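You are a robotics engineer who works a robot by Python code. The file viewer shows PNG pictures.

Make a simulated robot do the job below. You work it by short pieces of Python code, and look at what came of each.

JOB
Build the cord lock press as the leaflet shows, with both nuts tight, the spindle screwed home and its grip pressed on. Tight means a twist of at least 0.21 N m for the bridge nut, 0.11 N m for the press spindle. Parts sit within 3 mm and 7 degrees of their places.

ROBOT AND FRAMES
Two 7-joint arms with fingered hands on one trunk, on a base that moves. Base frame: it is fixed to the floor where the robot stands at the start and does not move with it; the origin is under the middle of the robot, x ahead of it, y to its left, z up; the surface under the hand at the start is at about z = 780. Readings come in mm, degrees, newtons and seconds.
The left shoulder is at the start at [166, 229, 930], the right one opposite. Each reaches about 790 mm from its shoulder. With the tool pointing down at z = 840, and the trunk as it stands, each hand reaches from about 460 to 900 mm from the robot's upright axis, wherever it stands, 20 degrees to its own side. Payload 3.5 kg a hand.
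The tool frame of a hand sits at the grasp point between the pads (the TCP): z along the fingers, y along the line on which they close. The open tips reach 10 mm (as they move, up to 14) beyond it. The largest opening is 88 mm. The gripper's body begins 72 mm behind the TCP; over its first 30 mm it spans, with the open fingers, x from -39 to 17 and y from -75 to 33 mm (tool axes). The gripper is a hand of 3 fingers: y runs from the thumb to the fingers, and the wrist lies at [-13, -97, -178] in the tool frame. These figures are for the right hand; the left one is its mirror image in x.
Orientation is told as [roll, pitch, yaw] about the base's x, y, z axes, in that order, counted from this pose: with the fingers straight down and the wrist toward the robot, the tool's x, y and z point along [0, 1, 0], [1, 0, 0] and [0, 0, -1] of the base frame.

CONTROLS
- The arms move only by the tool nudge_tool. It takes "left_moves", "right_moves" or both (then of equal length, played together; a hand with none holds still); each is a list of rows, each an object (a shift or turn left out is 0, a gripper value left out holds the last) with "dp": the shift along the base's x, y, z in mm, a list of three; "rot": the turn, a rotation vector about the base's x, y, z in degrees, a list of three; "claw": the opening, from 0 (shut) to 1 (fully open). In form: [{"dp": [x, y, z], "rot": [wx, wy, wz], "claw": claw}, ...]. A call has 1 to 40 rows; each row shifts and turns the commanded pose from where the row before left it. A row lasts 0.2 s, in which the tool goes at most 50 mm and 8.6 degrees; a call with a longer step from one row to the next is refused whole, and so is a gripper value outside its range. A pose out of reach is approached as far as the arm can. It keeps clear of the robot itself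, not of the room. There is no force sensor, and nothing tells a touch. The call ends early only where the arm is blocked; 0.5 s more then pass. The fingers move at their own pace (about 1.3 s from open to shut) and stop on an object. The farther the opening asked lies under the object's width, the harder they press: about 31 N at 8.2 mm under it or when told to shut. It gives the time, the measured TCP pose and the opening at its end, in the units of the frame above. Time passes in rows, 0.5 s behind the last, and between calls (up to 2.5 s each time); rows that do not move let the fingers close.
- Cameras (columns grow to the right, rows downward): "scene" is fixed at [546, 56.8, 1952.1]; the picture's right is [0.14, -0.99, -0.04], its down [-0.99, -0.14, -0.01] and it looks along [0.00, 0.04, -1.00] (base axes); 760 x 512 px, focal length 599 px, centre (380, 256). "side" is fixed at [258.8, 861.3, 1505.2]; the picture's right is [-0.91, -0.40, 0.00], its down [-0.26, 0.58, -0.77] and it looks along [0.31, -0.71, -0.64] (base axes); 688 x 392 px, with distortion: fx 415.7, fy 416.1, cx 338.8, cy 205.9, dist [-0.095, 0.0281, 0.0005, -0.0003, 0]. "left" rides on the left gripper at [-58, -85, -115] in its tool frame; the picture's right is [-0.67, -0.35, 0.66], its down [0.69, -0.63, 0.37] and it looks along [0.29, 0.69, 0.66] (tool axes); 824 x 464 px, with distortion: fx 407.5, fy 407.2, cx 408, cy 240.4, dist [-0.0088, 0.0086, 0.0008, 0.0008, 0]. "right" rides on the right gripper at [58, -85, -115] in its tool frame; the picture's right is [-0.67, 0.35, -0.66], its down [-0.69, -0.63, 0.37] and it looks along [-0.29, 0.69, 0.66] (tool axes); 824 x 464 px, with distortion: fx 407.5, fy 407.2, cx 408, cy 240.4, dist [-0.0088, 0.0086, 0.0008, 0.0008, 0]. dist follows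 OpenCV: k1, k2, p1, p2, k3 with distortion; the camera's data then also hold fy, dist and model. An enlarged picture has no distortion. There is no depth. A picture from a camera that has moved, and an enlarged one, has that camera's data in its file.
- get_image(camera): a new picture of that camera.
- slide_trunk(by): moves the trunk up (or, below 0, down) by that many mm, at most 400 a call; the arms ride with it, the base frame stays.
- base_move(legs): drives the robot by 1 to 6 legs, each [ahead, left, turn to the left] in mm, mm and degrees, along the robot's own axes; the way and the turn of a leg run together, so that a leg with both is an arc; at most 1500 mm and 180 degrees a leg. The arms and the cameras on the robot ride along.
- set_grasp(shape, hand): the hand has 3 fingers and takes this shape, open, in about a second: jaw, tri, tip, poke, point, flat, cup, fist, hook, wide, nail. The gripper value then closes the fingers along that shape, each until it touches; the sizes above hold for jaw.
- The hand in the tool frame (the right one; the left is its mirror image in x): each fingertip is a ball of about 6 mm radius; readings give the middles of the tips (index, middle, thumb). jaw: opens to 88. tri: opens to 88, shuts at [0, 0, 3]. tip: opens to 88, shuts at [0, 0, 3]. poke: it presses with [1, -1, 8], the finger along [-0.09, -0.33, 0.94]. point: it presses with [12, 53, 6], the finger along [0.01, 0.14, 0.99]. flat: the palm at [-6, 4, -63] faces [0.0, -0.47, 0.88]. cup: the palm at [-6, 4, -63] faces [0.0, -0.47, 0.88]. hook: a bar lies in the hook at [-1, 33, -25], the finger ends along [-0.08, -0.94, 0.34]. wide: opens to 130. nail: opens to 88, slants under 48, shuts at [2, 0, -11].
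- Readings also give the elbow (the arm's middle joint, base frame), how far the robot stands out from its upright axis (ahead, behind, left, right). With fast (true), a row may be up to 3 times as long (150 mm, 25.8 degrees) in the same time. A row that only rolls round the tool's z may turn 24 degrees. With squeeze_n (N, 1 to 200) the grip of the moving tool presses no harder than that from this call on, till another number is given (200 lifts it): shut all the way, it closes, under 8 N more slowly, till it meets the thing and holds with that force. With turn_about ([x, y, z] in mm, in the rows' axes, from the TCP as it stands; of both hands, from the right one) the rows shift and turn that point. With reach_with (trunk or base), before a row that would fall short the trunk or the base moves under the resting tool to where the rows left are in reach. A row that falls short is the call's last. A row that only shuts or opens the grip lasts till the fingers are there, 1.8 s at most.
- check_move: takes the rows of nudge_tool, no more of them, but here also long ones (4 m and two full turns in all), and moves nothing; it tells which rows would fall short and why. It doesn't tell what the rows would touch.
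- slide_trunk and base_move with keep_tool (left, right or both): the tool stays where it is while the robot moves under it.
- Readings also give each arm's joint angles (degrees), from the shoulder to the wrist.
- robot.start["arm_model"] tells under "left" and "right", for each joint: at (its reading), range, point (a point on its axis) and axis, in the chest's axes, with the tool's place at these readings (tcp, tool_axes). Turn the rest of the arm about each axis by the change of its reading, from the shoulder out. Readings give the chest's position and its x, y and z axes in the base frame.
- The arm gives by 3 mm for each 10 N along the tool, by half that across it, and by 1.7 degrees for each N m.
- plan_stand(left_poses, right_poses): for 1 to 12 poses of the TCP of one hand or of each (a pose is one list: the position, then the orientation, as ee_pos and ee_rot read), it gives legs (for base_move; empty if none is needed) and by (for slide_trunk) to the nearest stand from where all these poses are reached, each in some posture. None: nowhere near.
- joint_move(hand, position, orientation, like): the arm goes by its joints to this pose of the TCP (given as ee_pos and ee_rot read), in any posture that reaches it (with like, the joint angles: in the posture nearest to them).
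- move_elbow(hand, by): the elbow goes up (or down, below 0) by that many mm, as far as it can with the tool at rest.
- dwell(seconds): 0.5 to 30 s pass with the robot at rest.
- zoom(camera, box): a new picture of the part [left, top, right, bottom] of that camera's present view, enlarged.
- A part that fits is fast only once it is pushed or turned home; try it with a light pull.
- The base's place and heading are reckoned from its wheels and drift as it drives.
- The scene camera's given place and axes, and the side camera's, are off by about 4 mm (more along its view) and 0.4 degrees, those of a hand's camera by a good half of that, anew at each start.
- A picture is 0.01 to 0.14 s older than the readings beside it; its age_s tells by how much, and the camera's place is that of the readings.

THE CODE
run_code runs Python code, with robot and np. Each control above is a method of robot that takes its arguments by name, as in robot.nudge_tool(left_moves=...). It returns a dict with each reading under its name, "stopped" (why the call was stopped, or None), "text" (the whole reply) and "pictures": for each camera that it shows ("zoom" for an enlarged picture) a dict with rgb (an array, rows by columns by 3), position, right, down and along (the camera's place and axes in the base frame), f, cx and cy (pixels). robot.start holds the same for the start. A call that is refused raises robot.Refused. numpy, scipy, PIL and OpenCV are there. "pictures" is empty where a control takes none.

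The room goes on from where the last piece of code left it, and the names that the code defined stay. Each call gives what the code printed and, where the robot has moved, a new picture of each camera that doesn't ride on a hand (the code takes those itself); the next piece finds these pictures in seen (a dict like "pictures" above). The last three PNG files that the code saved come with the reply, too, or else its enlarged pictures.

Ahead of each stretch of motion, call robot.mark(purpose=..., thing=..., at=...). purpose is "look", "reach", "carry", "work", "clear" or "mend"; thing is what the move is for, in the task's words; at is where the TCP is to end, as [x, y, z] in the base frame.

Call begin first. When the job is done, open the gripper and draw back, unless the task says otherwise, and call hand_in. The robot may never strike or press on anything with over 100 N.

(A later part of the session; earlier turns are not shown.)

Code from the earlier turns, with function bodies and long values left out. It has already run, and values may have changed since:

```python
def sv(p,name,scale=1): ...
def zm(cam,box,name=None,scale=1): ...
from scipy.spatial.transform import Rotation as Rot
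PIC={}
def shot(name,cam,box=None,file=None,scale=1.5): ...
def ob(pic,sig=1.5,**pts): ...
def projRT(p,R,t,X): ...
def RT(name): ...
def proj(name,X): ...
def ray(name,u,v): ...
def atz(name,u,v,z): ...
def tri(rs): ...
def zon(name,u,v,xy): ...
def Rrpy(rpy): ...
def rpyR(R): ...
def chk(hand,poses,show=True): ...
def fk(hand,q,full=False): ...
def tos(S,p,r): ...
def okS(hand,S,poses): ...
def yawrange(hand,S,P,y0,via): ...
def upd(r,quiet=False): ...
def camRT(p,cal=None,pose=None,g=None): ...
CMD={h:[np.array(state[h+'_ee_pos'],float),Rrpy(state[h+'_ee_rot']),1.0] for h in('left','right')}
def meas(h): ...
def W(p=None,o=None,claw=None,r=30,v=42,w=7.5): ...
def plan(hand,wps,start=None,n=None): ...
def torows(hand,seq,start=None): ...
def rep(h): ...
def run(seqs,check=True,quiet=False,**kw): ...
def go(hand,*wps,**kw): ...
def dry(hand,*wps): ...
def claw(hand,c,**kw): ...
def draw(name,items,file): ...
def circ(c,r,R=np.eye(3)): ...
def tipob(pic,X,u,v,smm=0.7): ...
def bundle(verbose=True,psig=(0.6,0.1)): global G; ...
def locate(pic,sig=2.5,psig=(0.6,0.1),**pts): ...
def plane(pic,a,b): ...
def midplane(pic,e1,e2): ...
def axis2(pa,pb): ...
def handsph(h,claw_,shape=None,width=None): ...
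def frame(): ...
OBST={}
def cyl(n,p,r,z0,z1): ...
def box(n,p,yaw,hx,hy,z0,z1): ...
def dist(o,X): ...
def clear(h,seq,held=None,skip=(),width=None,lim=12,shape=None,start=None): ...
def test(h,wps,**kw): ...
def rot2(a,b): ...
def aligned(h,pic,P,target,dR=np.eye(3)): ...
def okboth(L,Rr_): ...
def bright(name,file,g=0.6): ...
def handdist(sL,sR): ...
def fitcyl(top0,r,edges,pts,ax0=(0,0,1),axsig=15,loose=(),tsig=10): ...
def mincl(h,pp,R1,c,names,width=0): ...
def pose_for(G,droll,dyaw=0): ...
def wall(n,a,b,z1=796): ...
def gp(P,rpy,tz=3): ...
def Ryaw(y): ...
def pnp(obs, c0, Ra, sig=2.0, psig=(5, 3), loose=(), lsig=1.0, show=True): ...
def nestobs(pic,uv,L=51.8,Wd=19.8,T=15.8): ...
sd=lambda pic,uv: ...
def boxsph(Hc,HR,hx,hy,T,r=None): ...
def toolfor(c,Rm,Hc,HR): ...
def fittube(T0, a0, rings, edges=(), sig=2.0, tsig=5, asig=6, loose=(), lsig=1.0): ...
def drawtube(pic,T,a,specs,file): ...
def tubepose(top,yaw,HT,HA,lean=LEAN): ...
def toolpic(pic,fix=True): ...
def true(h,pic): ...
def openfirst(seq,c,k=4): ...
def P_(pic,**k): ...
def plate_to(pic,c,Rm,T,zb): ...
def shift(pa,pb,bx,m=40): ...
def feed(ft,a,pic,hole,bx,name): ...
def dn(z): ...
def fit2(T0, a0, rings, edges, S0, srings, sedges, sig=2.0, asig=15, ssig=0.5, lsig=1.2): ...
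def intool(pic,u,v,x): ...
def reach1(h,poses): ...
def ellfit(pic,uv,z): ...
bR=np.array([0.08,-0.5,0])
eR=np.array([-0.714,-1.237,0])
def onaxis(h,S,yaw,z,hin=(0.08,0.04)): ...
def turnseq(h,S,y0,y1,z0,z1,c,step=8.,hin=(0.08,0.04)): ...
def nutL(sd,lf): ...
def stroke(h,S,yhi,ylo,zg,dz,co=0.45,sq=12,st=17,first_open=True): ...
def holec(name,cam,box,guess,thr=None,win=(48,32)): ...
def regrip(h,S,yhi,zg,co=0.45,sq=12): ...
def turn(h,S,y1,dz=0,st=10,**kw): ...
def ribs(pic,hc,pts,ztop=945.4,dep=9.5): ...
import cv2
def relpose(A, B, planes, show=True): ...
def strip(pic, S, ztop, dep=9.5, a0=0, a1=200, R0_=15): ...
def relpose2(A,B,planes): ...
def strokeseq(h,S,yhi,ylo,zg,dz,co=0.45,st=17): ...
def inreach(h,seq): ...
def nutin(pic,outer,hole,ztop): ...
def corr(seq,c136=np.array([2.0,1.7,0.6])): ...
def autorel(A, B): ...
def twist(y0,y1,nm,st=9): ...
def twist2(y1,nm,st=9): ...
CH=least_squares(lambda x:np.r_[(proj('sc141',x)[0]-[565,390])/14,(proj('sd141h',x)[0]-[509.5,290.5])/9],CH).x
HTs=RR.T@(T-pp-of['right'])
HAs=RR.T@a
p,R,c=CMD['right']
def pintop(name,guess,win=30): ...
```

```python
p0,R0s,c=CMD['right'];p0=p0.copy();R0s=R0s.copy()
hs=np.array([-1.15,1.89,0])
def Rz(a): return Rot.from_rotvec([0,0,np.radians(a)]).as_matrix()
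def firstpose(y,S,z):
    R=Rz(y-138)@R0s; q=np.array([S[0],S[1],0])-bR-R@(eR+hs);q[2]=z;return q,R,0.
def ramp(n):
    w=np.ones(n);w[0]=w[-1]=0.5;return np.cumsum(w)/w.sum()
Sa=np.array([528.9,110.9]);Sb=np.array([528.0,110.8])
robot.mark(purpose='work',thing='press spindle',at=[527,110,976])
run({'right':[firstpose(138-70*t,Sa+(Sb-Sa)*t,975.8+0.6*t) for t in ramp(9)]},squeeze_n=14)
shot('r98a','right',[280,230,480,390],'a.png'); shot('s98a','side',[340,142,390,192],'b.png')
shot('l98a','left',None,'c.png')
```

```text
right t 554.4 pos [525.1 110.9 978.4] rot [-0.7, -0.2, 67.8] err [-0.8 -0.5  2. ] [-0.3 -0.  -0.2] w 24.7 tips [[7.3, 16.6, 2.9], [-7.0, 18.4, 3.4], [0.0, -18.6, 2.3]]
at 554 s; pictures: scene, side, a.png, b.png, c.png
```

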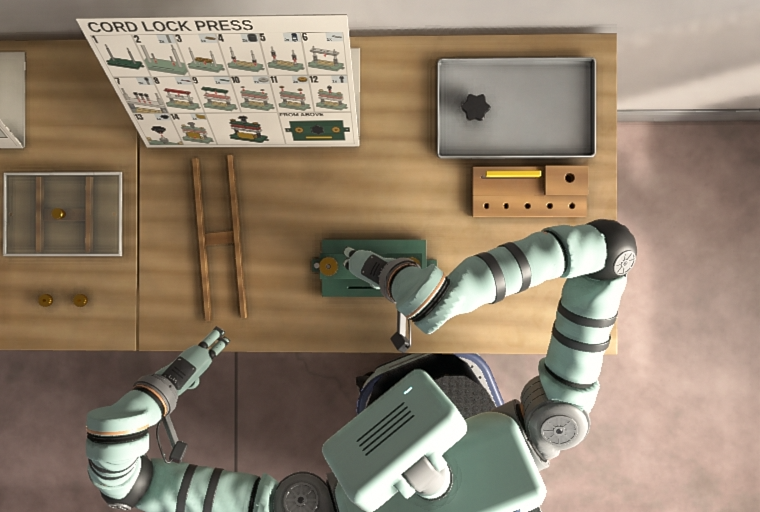

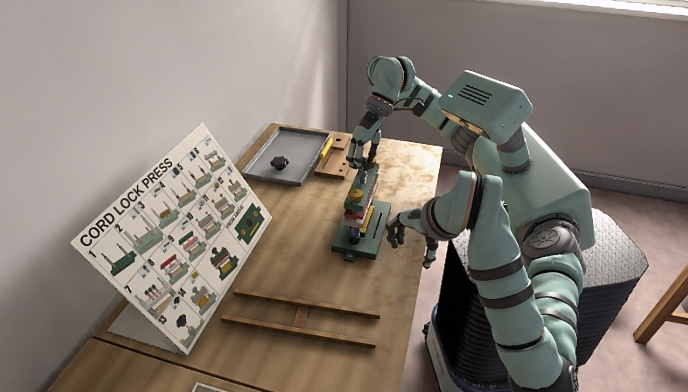

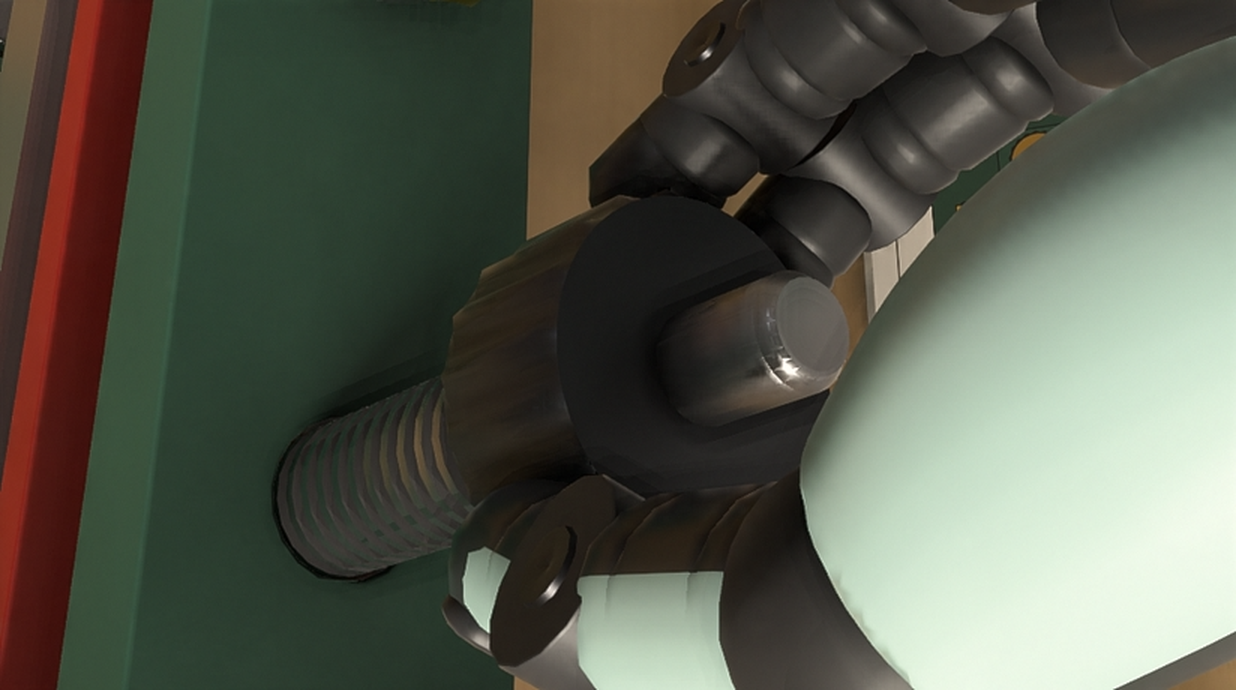

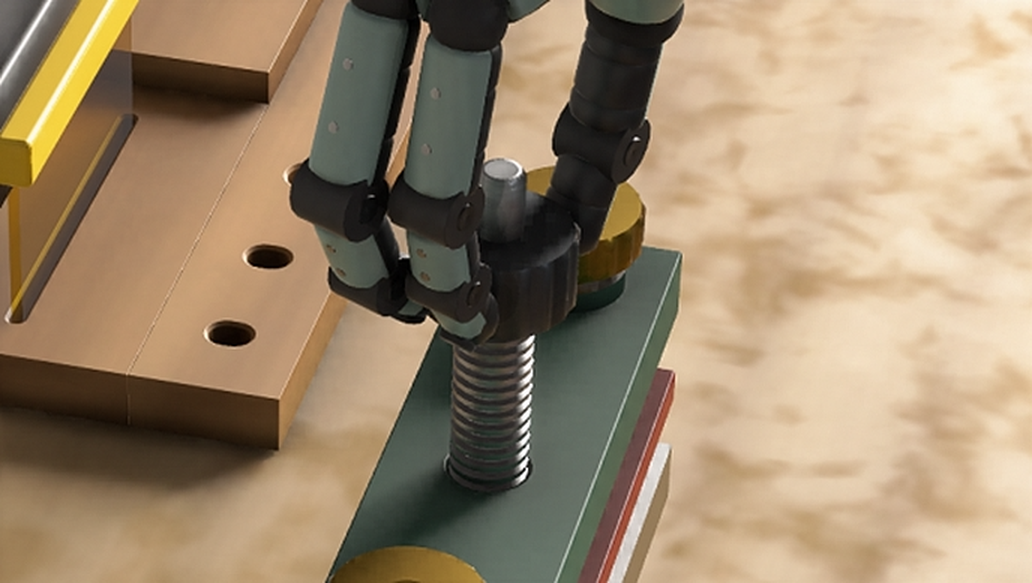

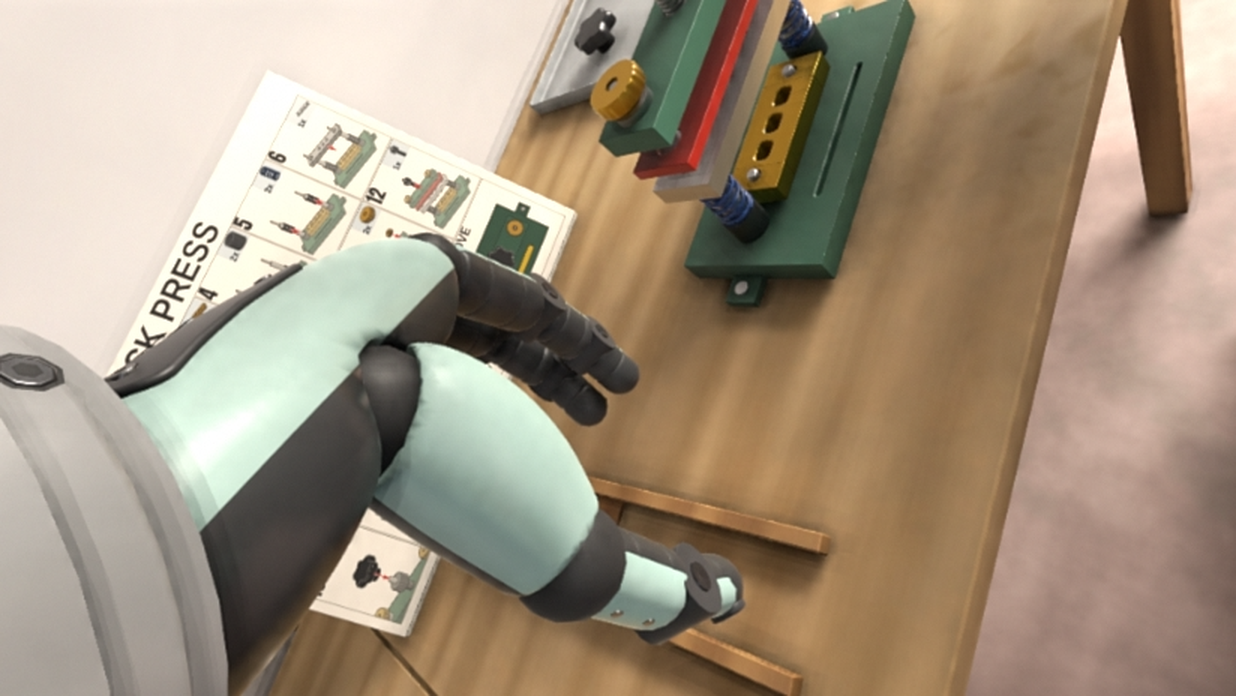

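```python
Sc=np.array([527.4,110.8])
run({'right':[firstpose(68-83*t,Sb+(Sc-Sb)*t,976.4-0.6*t) for t in ramp(8)]},squeeze_n=14)
shot('r98b','right',[280,230,480,390],'a.png'); shot('s98b','side',[340,142,390,192],'b.png')
```

```text
right t 556.4 pos [527.  113.4 977.1] rot [-0.6, -0.7, -15.1] err [-0.2  0.1  1.3] [-0.1 -0.2 -0.1] w 24.5 tips [[7.3, 17.7, 3.4], [-7.0, 18.4, 3.4], [0.0, -18.6, 2.3]]
at 556 s; pictures: scene, side, a.png, b.png
```

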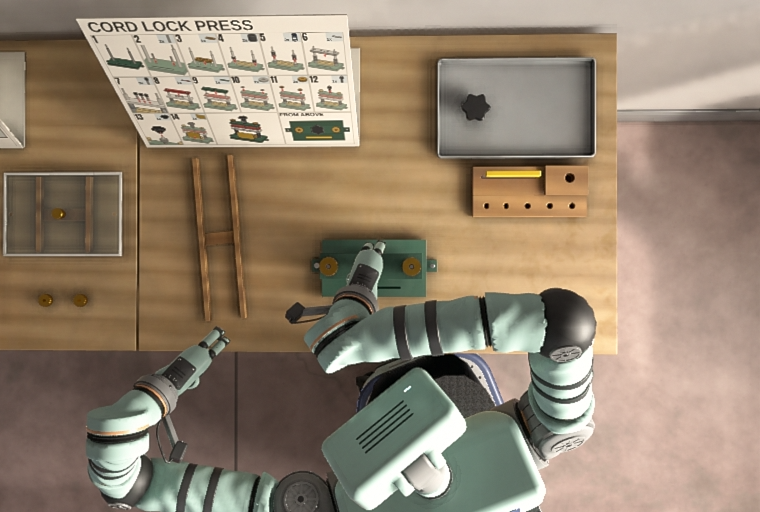

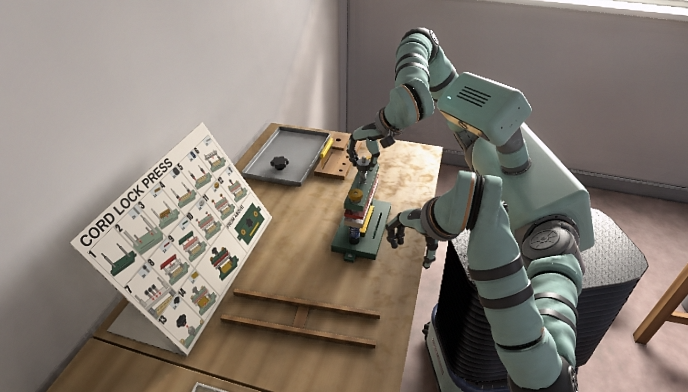

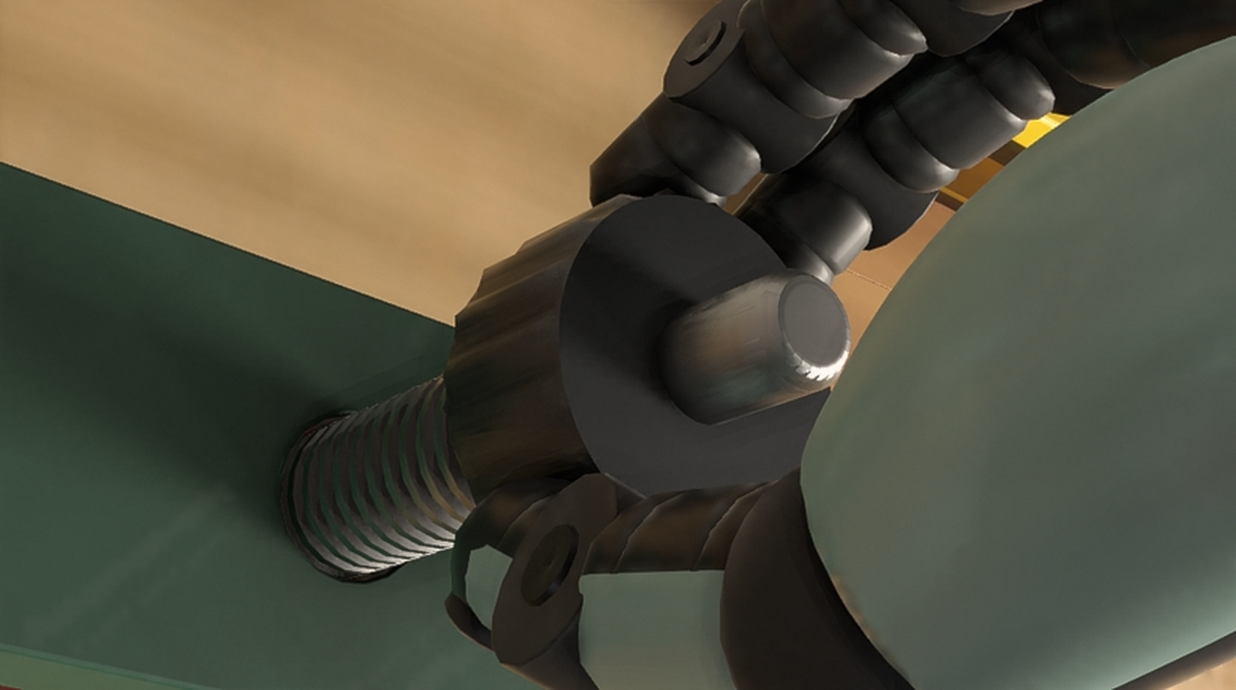

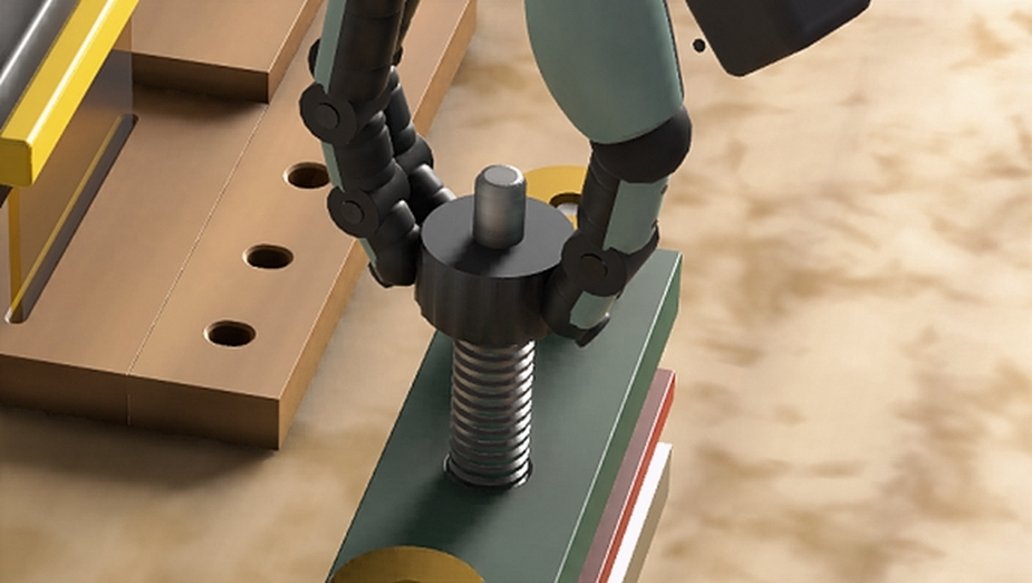

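```python
HIN=(-0.6,1.0)
def Sy(y): return np.array([np.interp(y,[-15,68,138],[527.4,528.0,528.9]),110.8])
def tseq(y0,y1,z0,z1,c,step):
    n=int(np.ceil(abs(y1-y0)/step+1))
    return [(*onaxis('right',Sy(y0+(y1-y0)*t),y0+(y1-y0)*t,z0+(z1-z0)*t,HIN),c) for t in ramp(n)]
def curyaw():
    R=CMD['right'][1];return np.degrees(np.arctan2(R[1,1],R[0,1]))
def rewind(yhi,zg,co=0.45):
    p,R,c=CMD['right'];seq=[(p,R,co)] if c<co-1e-6 else []
    return seq+tseq(curyaw(),yhi,p[2],zg,co,21)
def closeturn(yhi,ylo,zg,dz,st=17):
    return [(*onaxis('right',Sy(yhi),yhi,zg,HIN),0.)]+tseq(yhi,ylo,zg,zg-dz,0.,st)
robot.mark(purpose='work',thing='press spindle',at=[527,110,973])
run({'right':rewind(142,976.0)},squeeze_n=12)
shot('r99a','right',[280,230,480,390],'a.png'); shot('s99a','side',[340,142,390,192],'b.png')
```

```text
right t 559.7 pos [525.9 109.4 976.8] rot [-0.4, 0.0, 142.2] err [-1.9 -1.   0.8] [ 0.3 -0.2  0.2] w 39.2 tips [[6.7, 26.5, 2.6], [-7.3, 25.5, 3.2], [-0.5, -27.2, 2.5]]
at 560 s; pictures: scene, side, a.png, b.png
```

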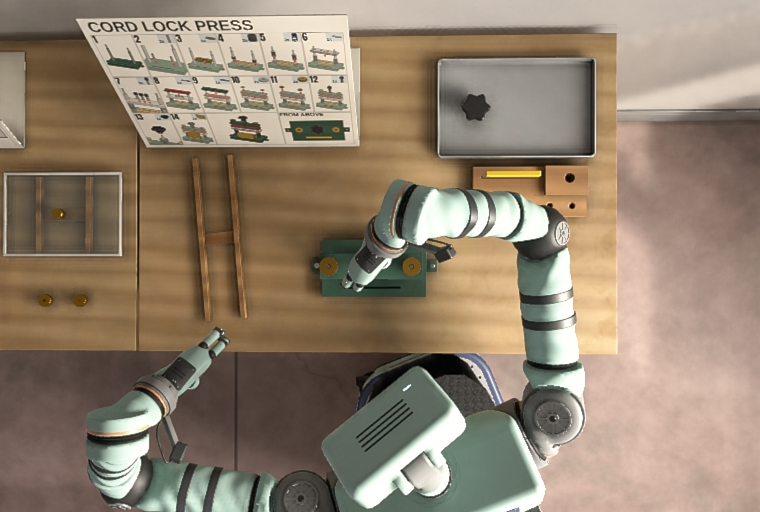

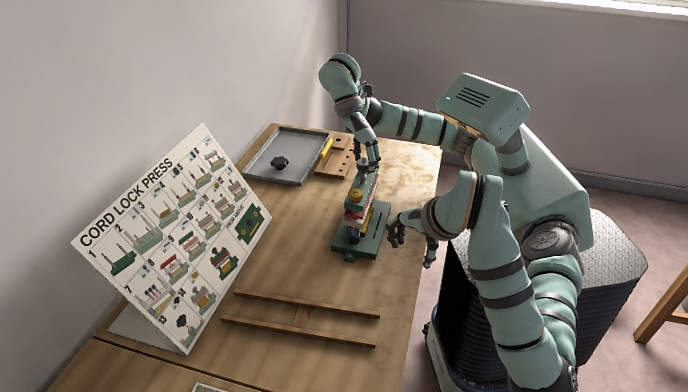

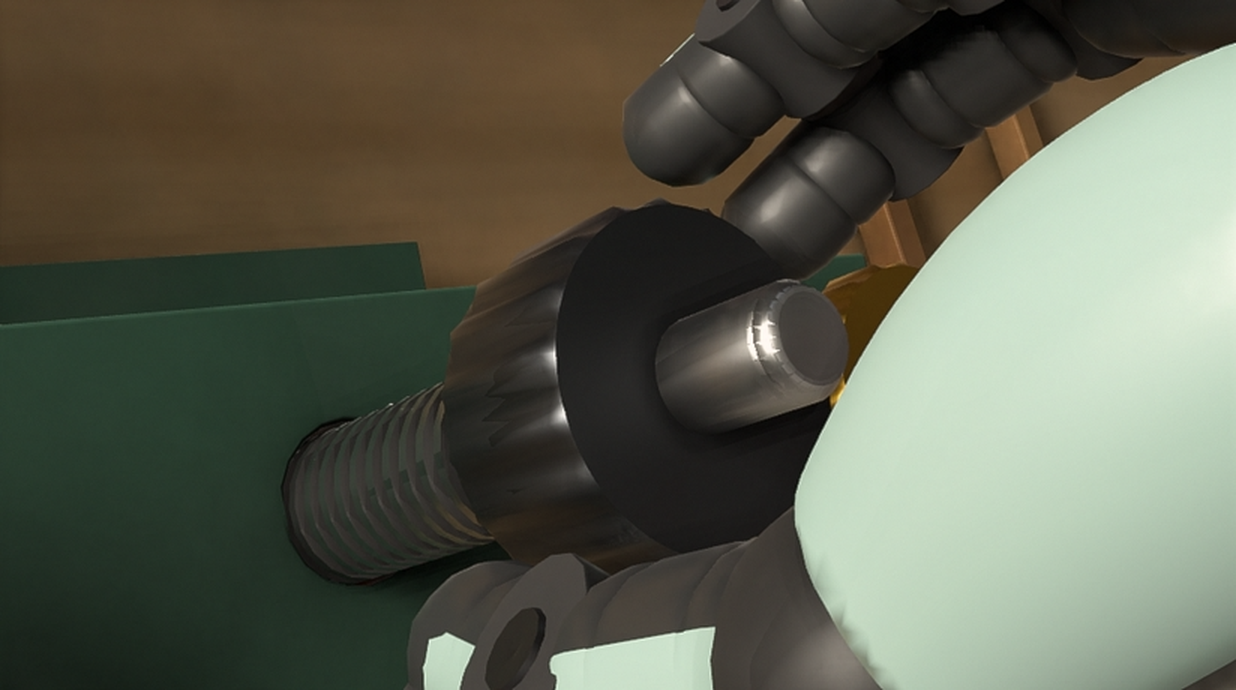

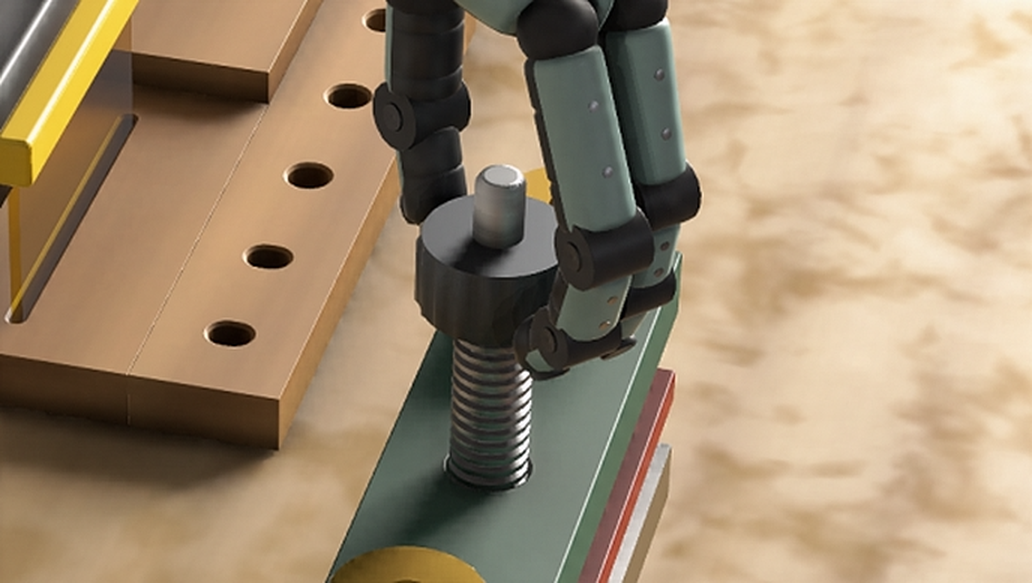

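```python
ZG=976.0;DZ=157/360*6
run({'right':closeturn(142,-15,ZG,DZ)},squeeze_n=12);ZG-=DZ
shot('s99b','side',[340,142,390,192],'a.png')
run({'right':rewind(142,ZG)+closeturn(142,-15,ZG,DZ)},squeeze_n=12);ZG-=DZ
shot('s99c','side',[340,142,390,192],'b.png');shot('r99c','right',[280,230,480,390],'c.png')
def track(A,B,box):
    a=cv2.cvtColor(np.asarray(PIC[A]['rgb']).astype('uint8'),cv2.COLOR_RGB2GRAY);b=cv2.cvtColor(np.asarray(PIC[B]['rgb']).astype('uint8'),cv2.COLOR_RGB2GRAY)
    s=PIC[A]['scale'];x0,y0,x1,y1=[int(v/s) for v in box];t=a[y0:y1,x0:x1]
    X0=x0-15;Y0=y0-20;r=cv2.matchTemplate(b[Y0:y1+140,X0:x1+15],t,cv2.TM_CCOEFF_NORMED);j,i=np.unravel_index(r.argmax(),r.shape)
    def sub(v): return 0.5*(v[0]-v[2])/(v[0]-2*v[1]+v[2])
    dj=sub(r[j-1:j+2,i]) if 0<j<r.shape[0]-1 else 0;di=sub(r[j,i-1:i+2]) if 0<i<r.shape[1]-1 else 0
    return round((i+di+X0-x0)*s,1),round((j+dj+Y0-y0)*s,1),round(float(r.max()),2)
PB=(474,166,528,250)
for n in('s99a','s99b','s99c'):print(n,track('s98b',n,PB))
```

```text
right t 562.9 pos [526.4 113.3 972.8] rot [-0.2, 0.2, -15.5] err [-1.5  0.8 -0.6] [-0.1  0.2 -0.5] w 26.1 tips [[7.5, 17.2, 2.8], [-8.2, 18.0, 2.5], [-1.7, -18.1, 2.3]]
right t 569.3 pos [526.1 111.3 971.3] rot [-0.1, 0.2, -15.5] err [-1.8 -1.2  0.5] [-0.   0.2 -0.5] w 24.0 tips [[8.2, 17.9, 4.3], [-8.4, 19.4, 2.8], [-0.1, -19.0, 2.3]]
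s99a (np.float64(-0.1), np.float64(-0.0), 0.97)
s99b (np.float64(-0.2), np.float64(11.1), 0.98)
s99c (np.float64(-1.1), np.float64(22.5), 0.98)
at 569 s; pictures: scene, side, a.png, b.png, c.png
```

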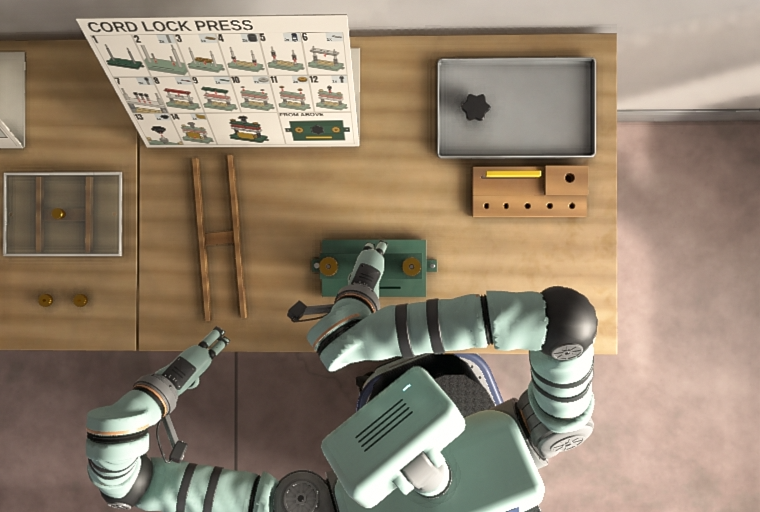

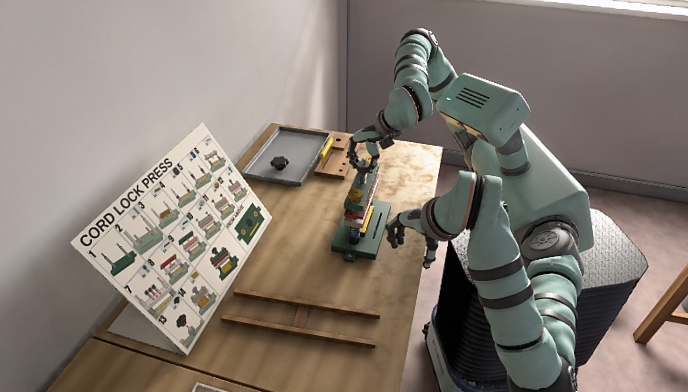

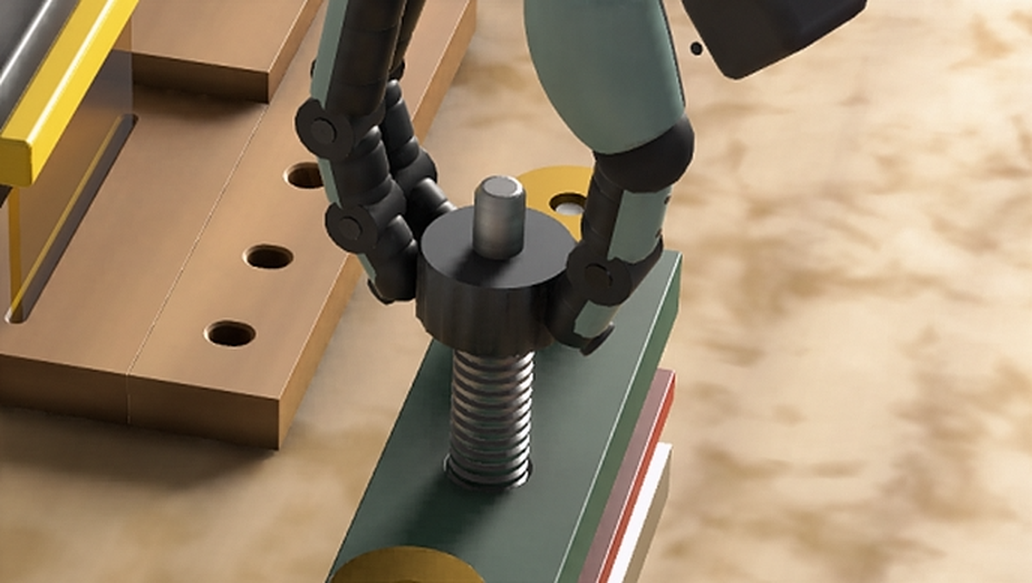

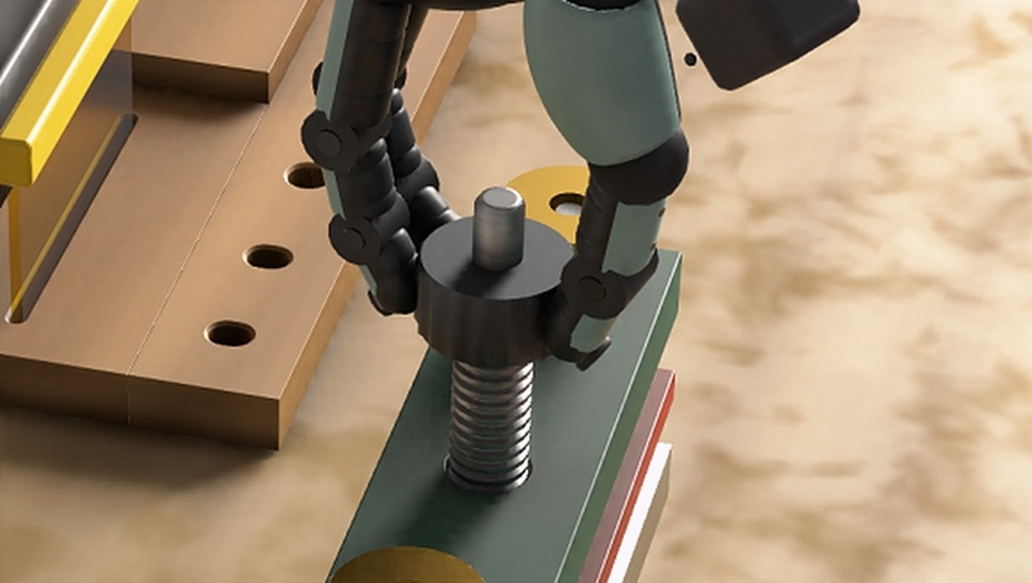

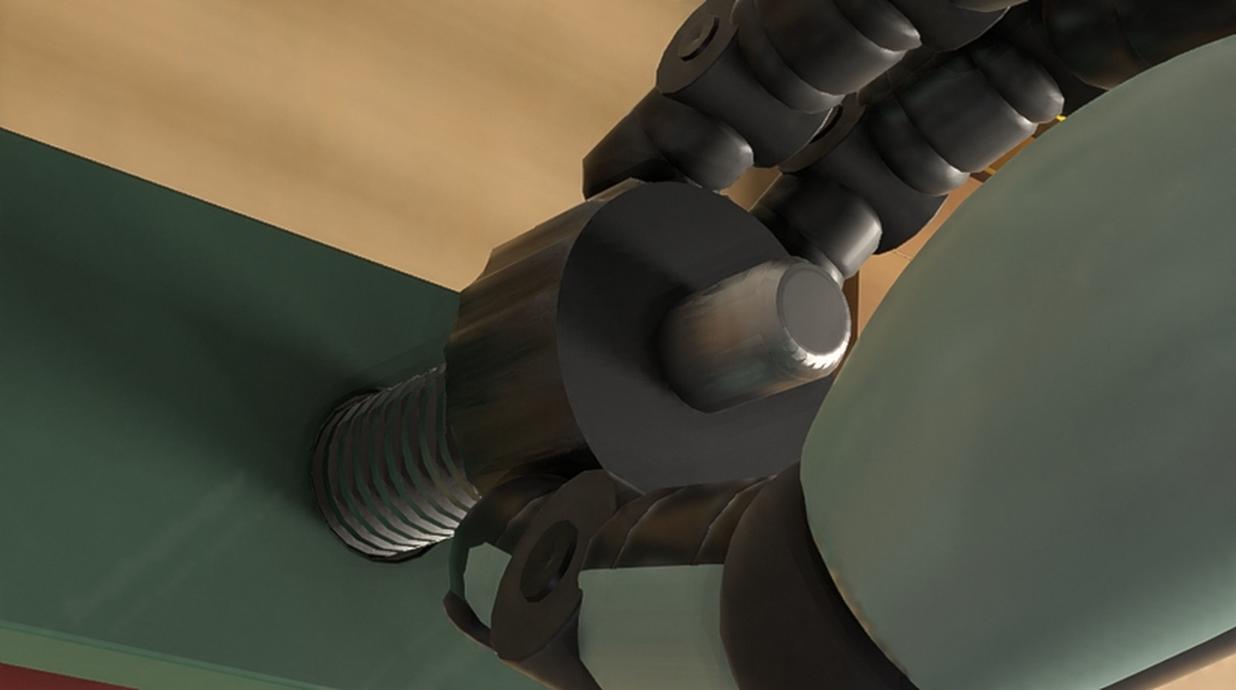

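```python
print([k for k in OBST])
robot.mark(purpose='work',thing='press spindle',at=[527,111,955])
last=22.5;k=0
for i in range(6):
    run({'right':rewind(142,ZG)+closeturn(142,-15,ZG,DZ)},squeeze_n=12);ZG-=DZ
    n='s100_%d'%i;shot(n,'side',[340,142,390,192],'b.png');t=track('s98b',n,PB);print(i,round(ZG,1),t,round(t[1]-last,1))
    d=t[1]-last;last=t[1]
    if d<9.5 or t[2]<0.85:break
shot('r100','right',[280,230,480,390],'c.png')
```

```text
['colL', 'studL', 'colR', 'studR', 'base', 'table', 'guard', 'holder', 'grip', 'dR', 'dL', 'tw0', 'tw1', 'tw2', 'tw3', 'nest', 'spR', 'spL', 'block', 'silverP', 'qR', 'qM', 'qL', 'redP', 'bridge', 'wR', 'wL', 'nutL', 'nutR']
right t 575.7 pos [527.6 112.3 967.9] rot [0.0, -0.2, -15.5] err [-0.3 -0.2 -0.2] [-0.1 -0.2 -0.5] w 24.8 tips [[8.4, 16.7, 3.7], [-7.3, 18.5, 2.9], [1.3, -18.3, 1.7]]
0 968.1 (np.float64(-1.3), np.float64(33.4), 0.98) 10.9
right t 582.8 pos [526.  112.4 964.9] rot [0.1, -0.3, -15.6] err [-1.9 -0.1 -0.6] [ 0.  -0.3 -0.6] w 24.7 tips [[8.4, 16.7, 3.7], [-7.3, 18.5, 2.9], [1.3, -18.3, 1.7]]
1 965.5 (np.float64(-1.8), np.float64(44.7), 0.98) 11.3
right t 589.7 pos [527.1 111.  961.8] rot [0.2, -0.1, -15.5] err [-0.8 -1.5 -1.1] [ 0.2 -0.1 -0.5] w 24.2 tips [[8.4, 18.4, 3.0], [-7.3, 18.5, 2.9], [2.6, -18.9, 2.8]]
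2 962.9 (np.float64(-2.4), np.float64(55.9), 0.97) 11.2
right t 596.1 pos [526.4 113.2 959. ] rot [0.0, -0.1, -15.7] err [-1.5  0.7 -1.3] [-0.  -0.1 -0.7] w 23.7 tips [[8.4, 18.4, 3.0], [-7.3, 18.5, 2.9], [2.6, -18.9, 2.8]]
3 960.3 (np.float64(-3.6), np.float64(67.4), 0.91) 11.5
right t 602.6 pos [526.7 111.7 956.2] rot [0.3, 0.2, -15.6] err [-1.2 -0.8 -1.5] [ 0.3  0.1 -0.6] w 24.4 tips [[8.5, 18.8, 3.4], [-8.0, 19.1, 2.6], [1.0, -19.1, 2.3]]
4 957.7 (np.float64(-4.1), np.float64(78.8), 0.88) 11.4
right t 609.0 pos [527.2 112.1 951.9] rot [-0.1, 0.2, -15.5] err [-0.7 -0.4 -3.2] [-0.   0.2 -0.5] w 24.5 tips [[8.5, 16.9, 3.6], [-8.0, 19.1, 2.6], [1.6, -18.9, 2.3]]
5 955.1 (np.float64(-4.5), np.float64(90.3), 0.88) 11.5
at 609 s; pictures: scene, side, b.png, c.png
```

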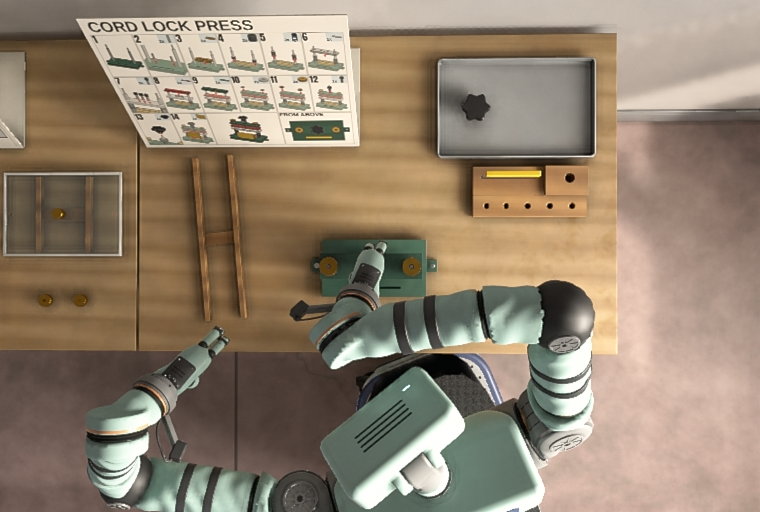

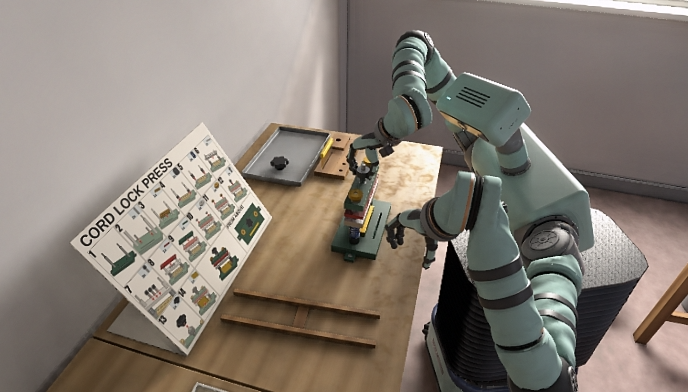

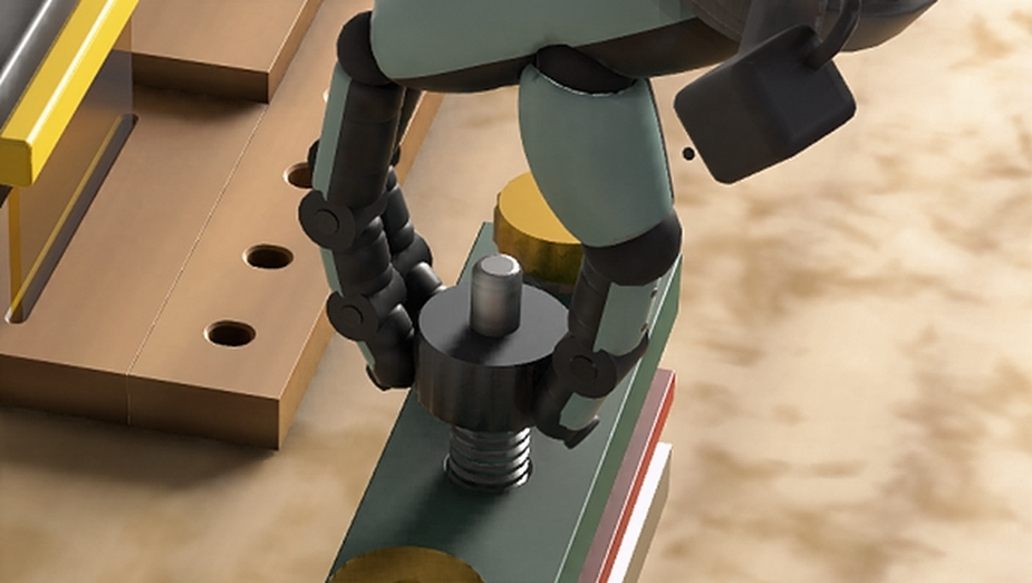

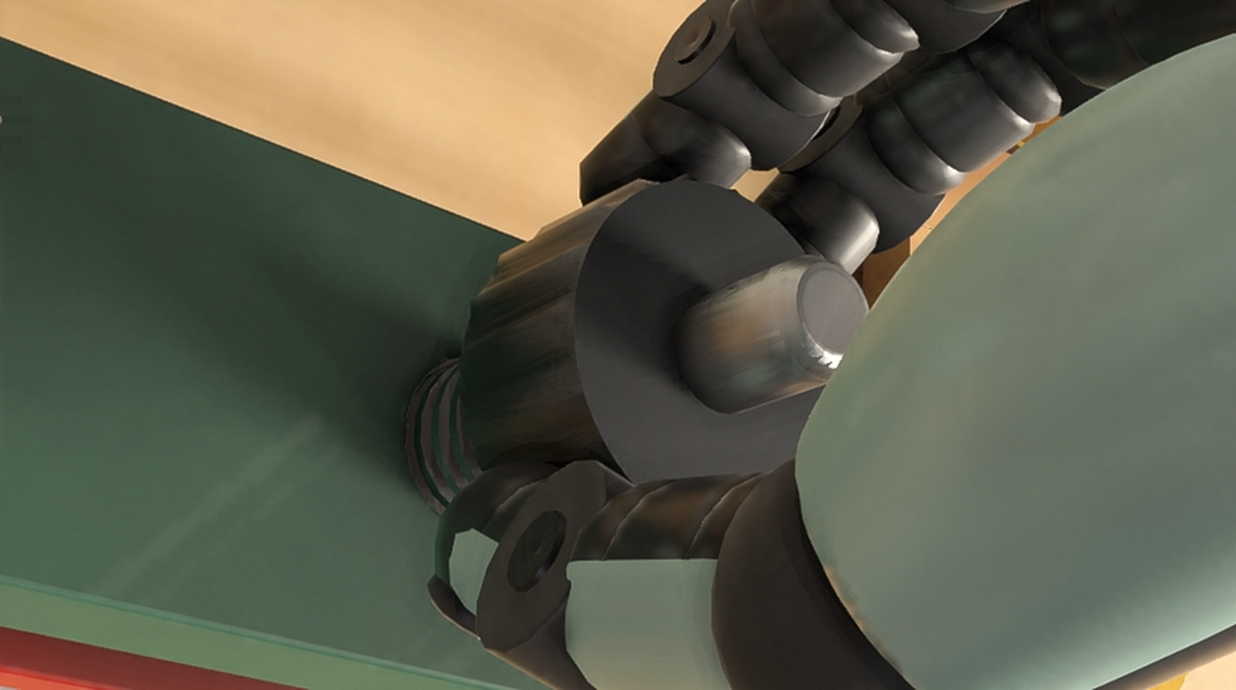

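```python
shot('l101','left',[380,0,560,140],'a.png');shot('s101p','side',[335,165,395,235],'b.png');shot('r101','right',None,'c.png')
clear('right',rewind(142,ZG-4)+closeturn(142,-15,ZG-4,DZ),lim=20)
```

```text
rows 22 near: {'bridge': (13.5, 'thumb', 21), 'nutL': (17.2, 'middle', 8)}
at 609 s; pictures: a.png, b.png, c.png
```

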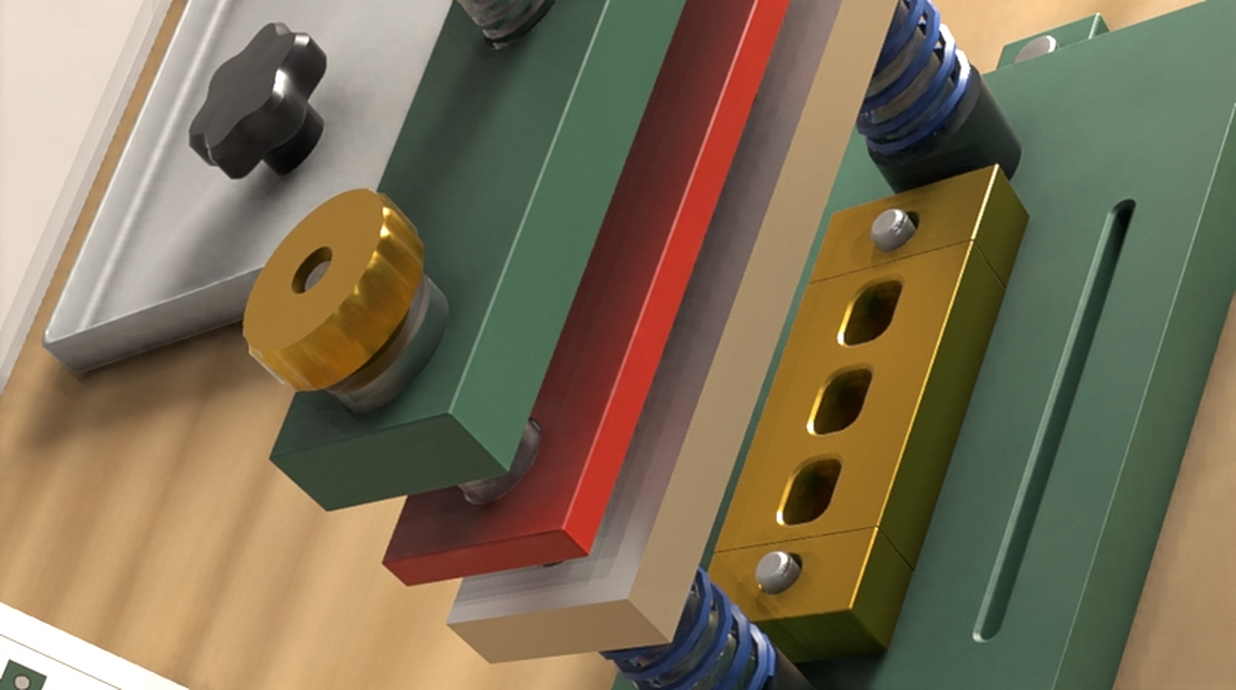

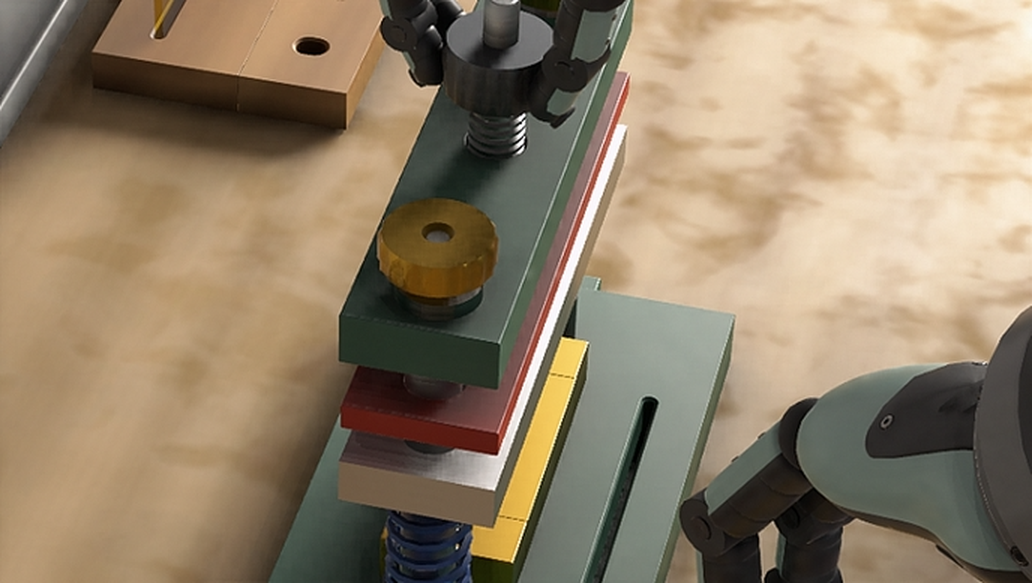

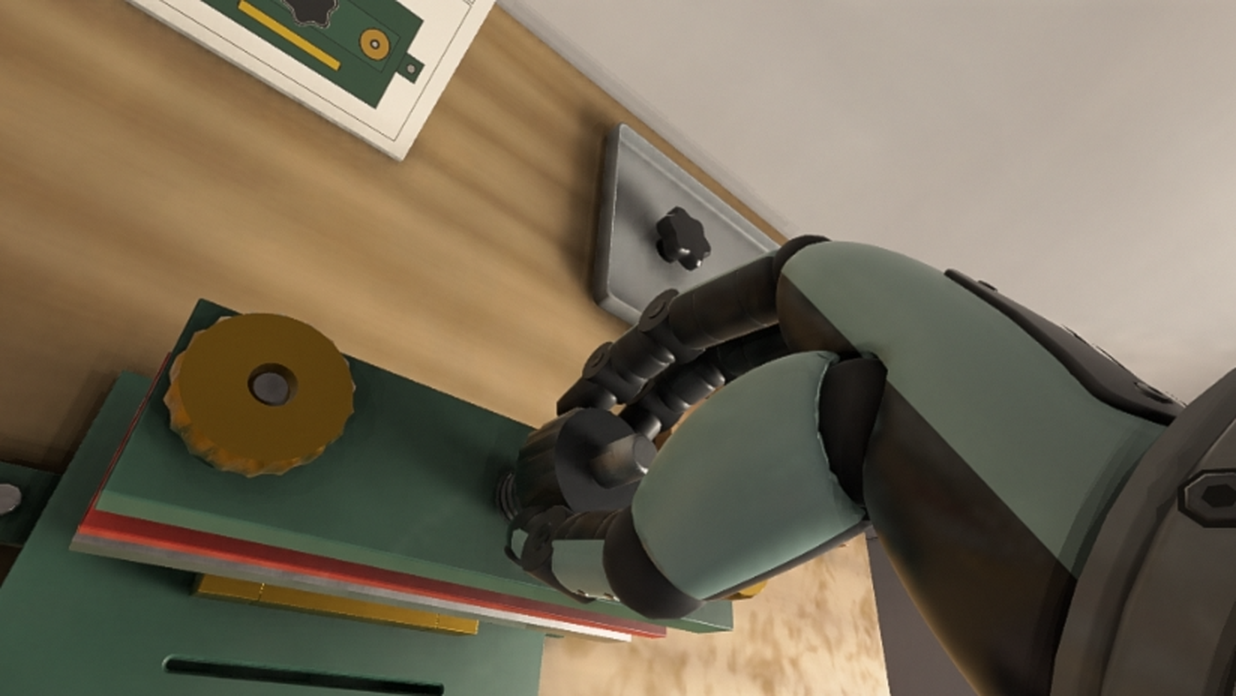

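```python
ZG+=1.0
run({'right':rewind(142,ZG)+closeturn(142,-15,ZG,DZ)},squeeze_n=12);ZG-=DZ
n='s102';shot(n,'side',[340,142,390,192],'b.png');t=track('s100_5',n,(470,256,524,338));print(round(ZG,1),t)
shot('s102p','side',[335,165,395,235],'c.png');print('red',track('s101p','s102p',(330,400,380,435)),'silver',track('s101p','s102p',(470,480,520,530)))
```

```text
right t 616.0 pos [525.7 112.2 950.9] rot [0.0, 0.1, -15.7] err [-2.2 -0.3 -2.5] [ 0.   0.1 -0.7] w 21.2 tips [[7.9, 16.8, 4.7], [-8.0, 19.1, 2.6], [3.0, -17.8, 2.0]]
953.4 (np.float64(-0.3), np.float64(11.5), 0.98)
red (np.float64(0.0), np.float64(0.0), 1.0) silver (np.float64(-0.0), np.float64(-0.0), 1.0)
at 616 s; pictures: scene, side, b.png, c.png
```

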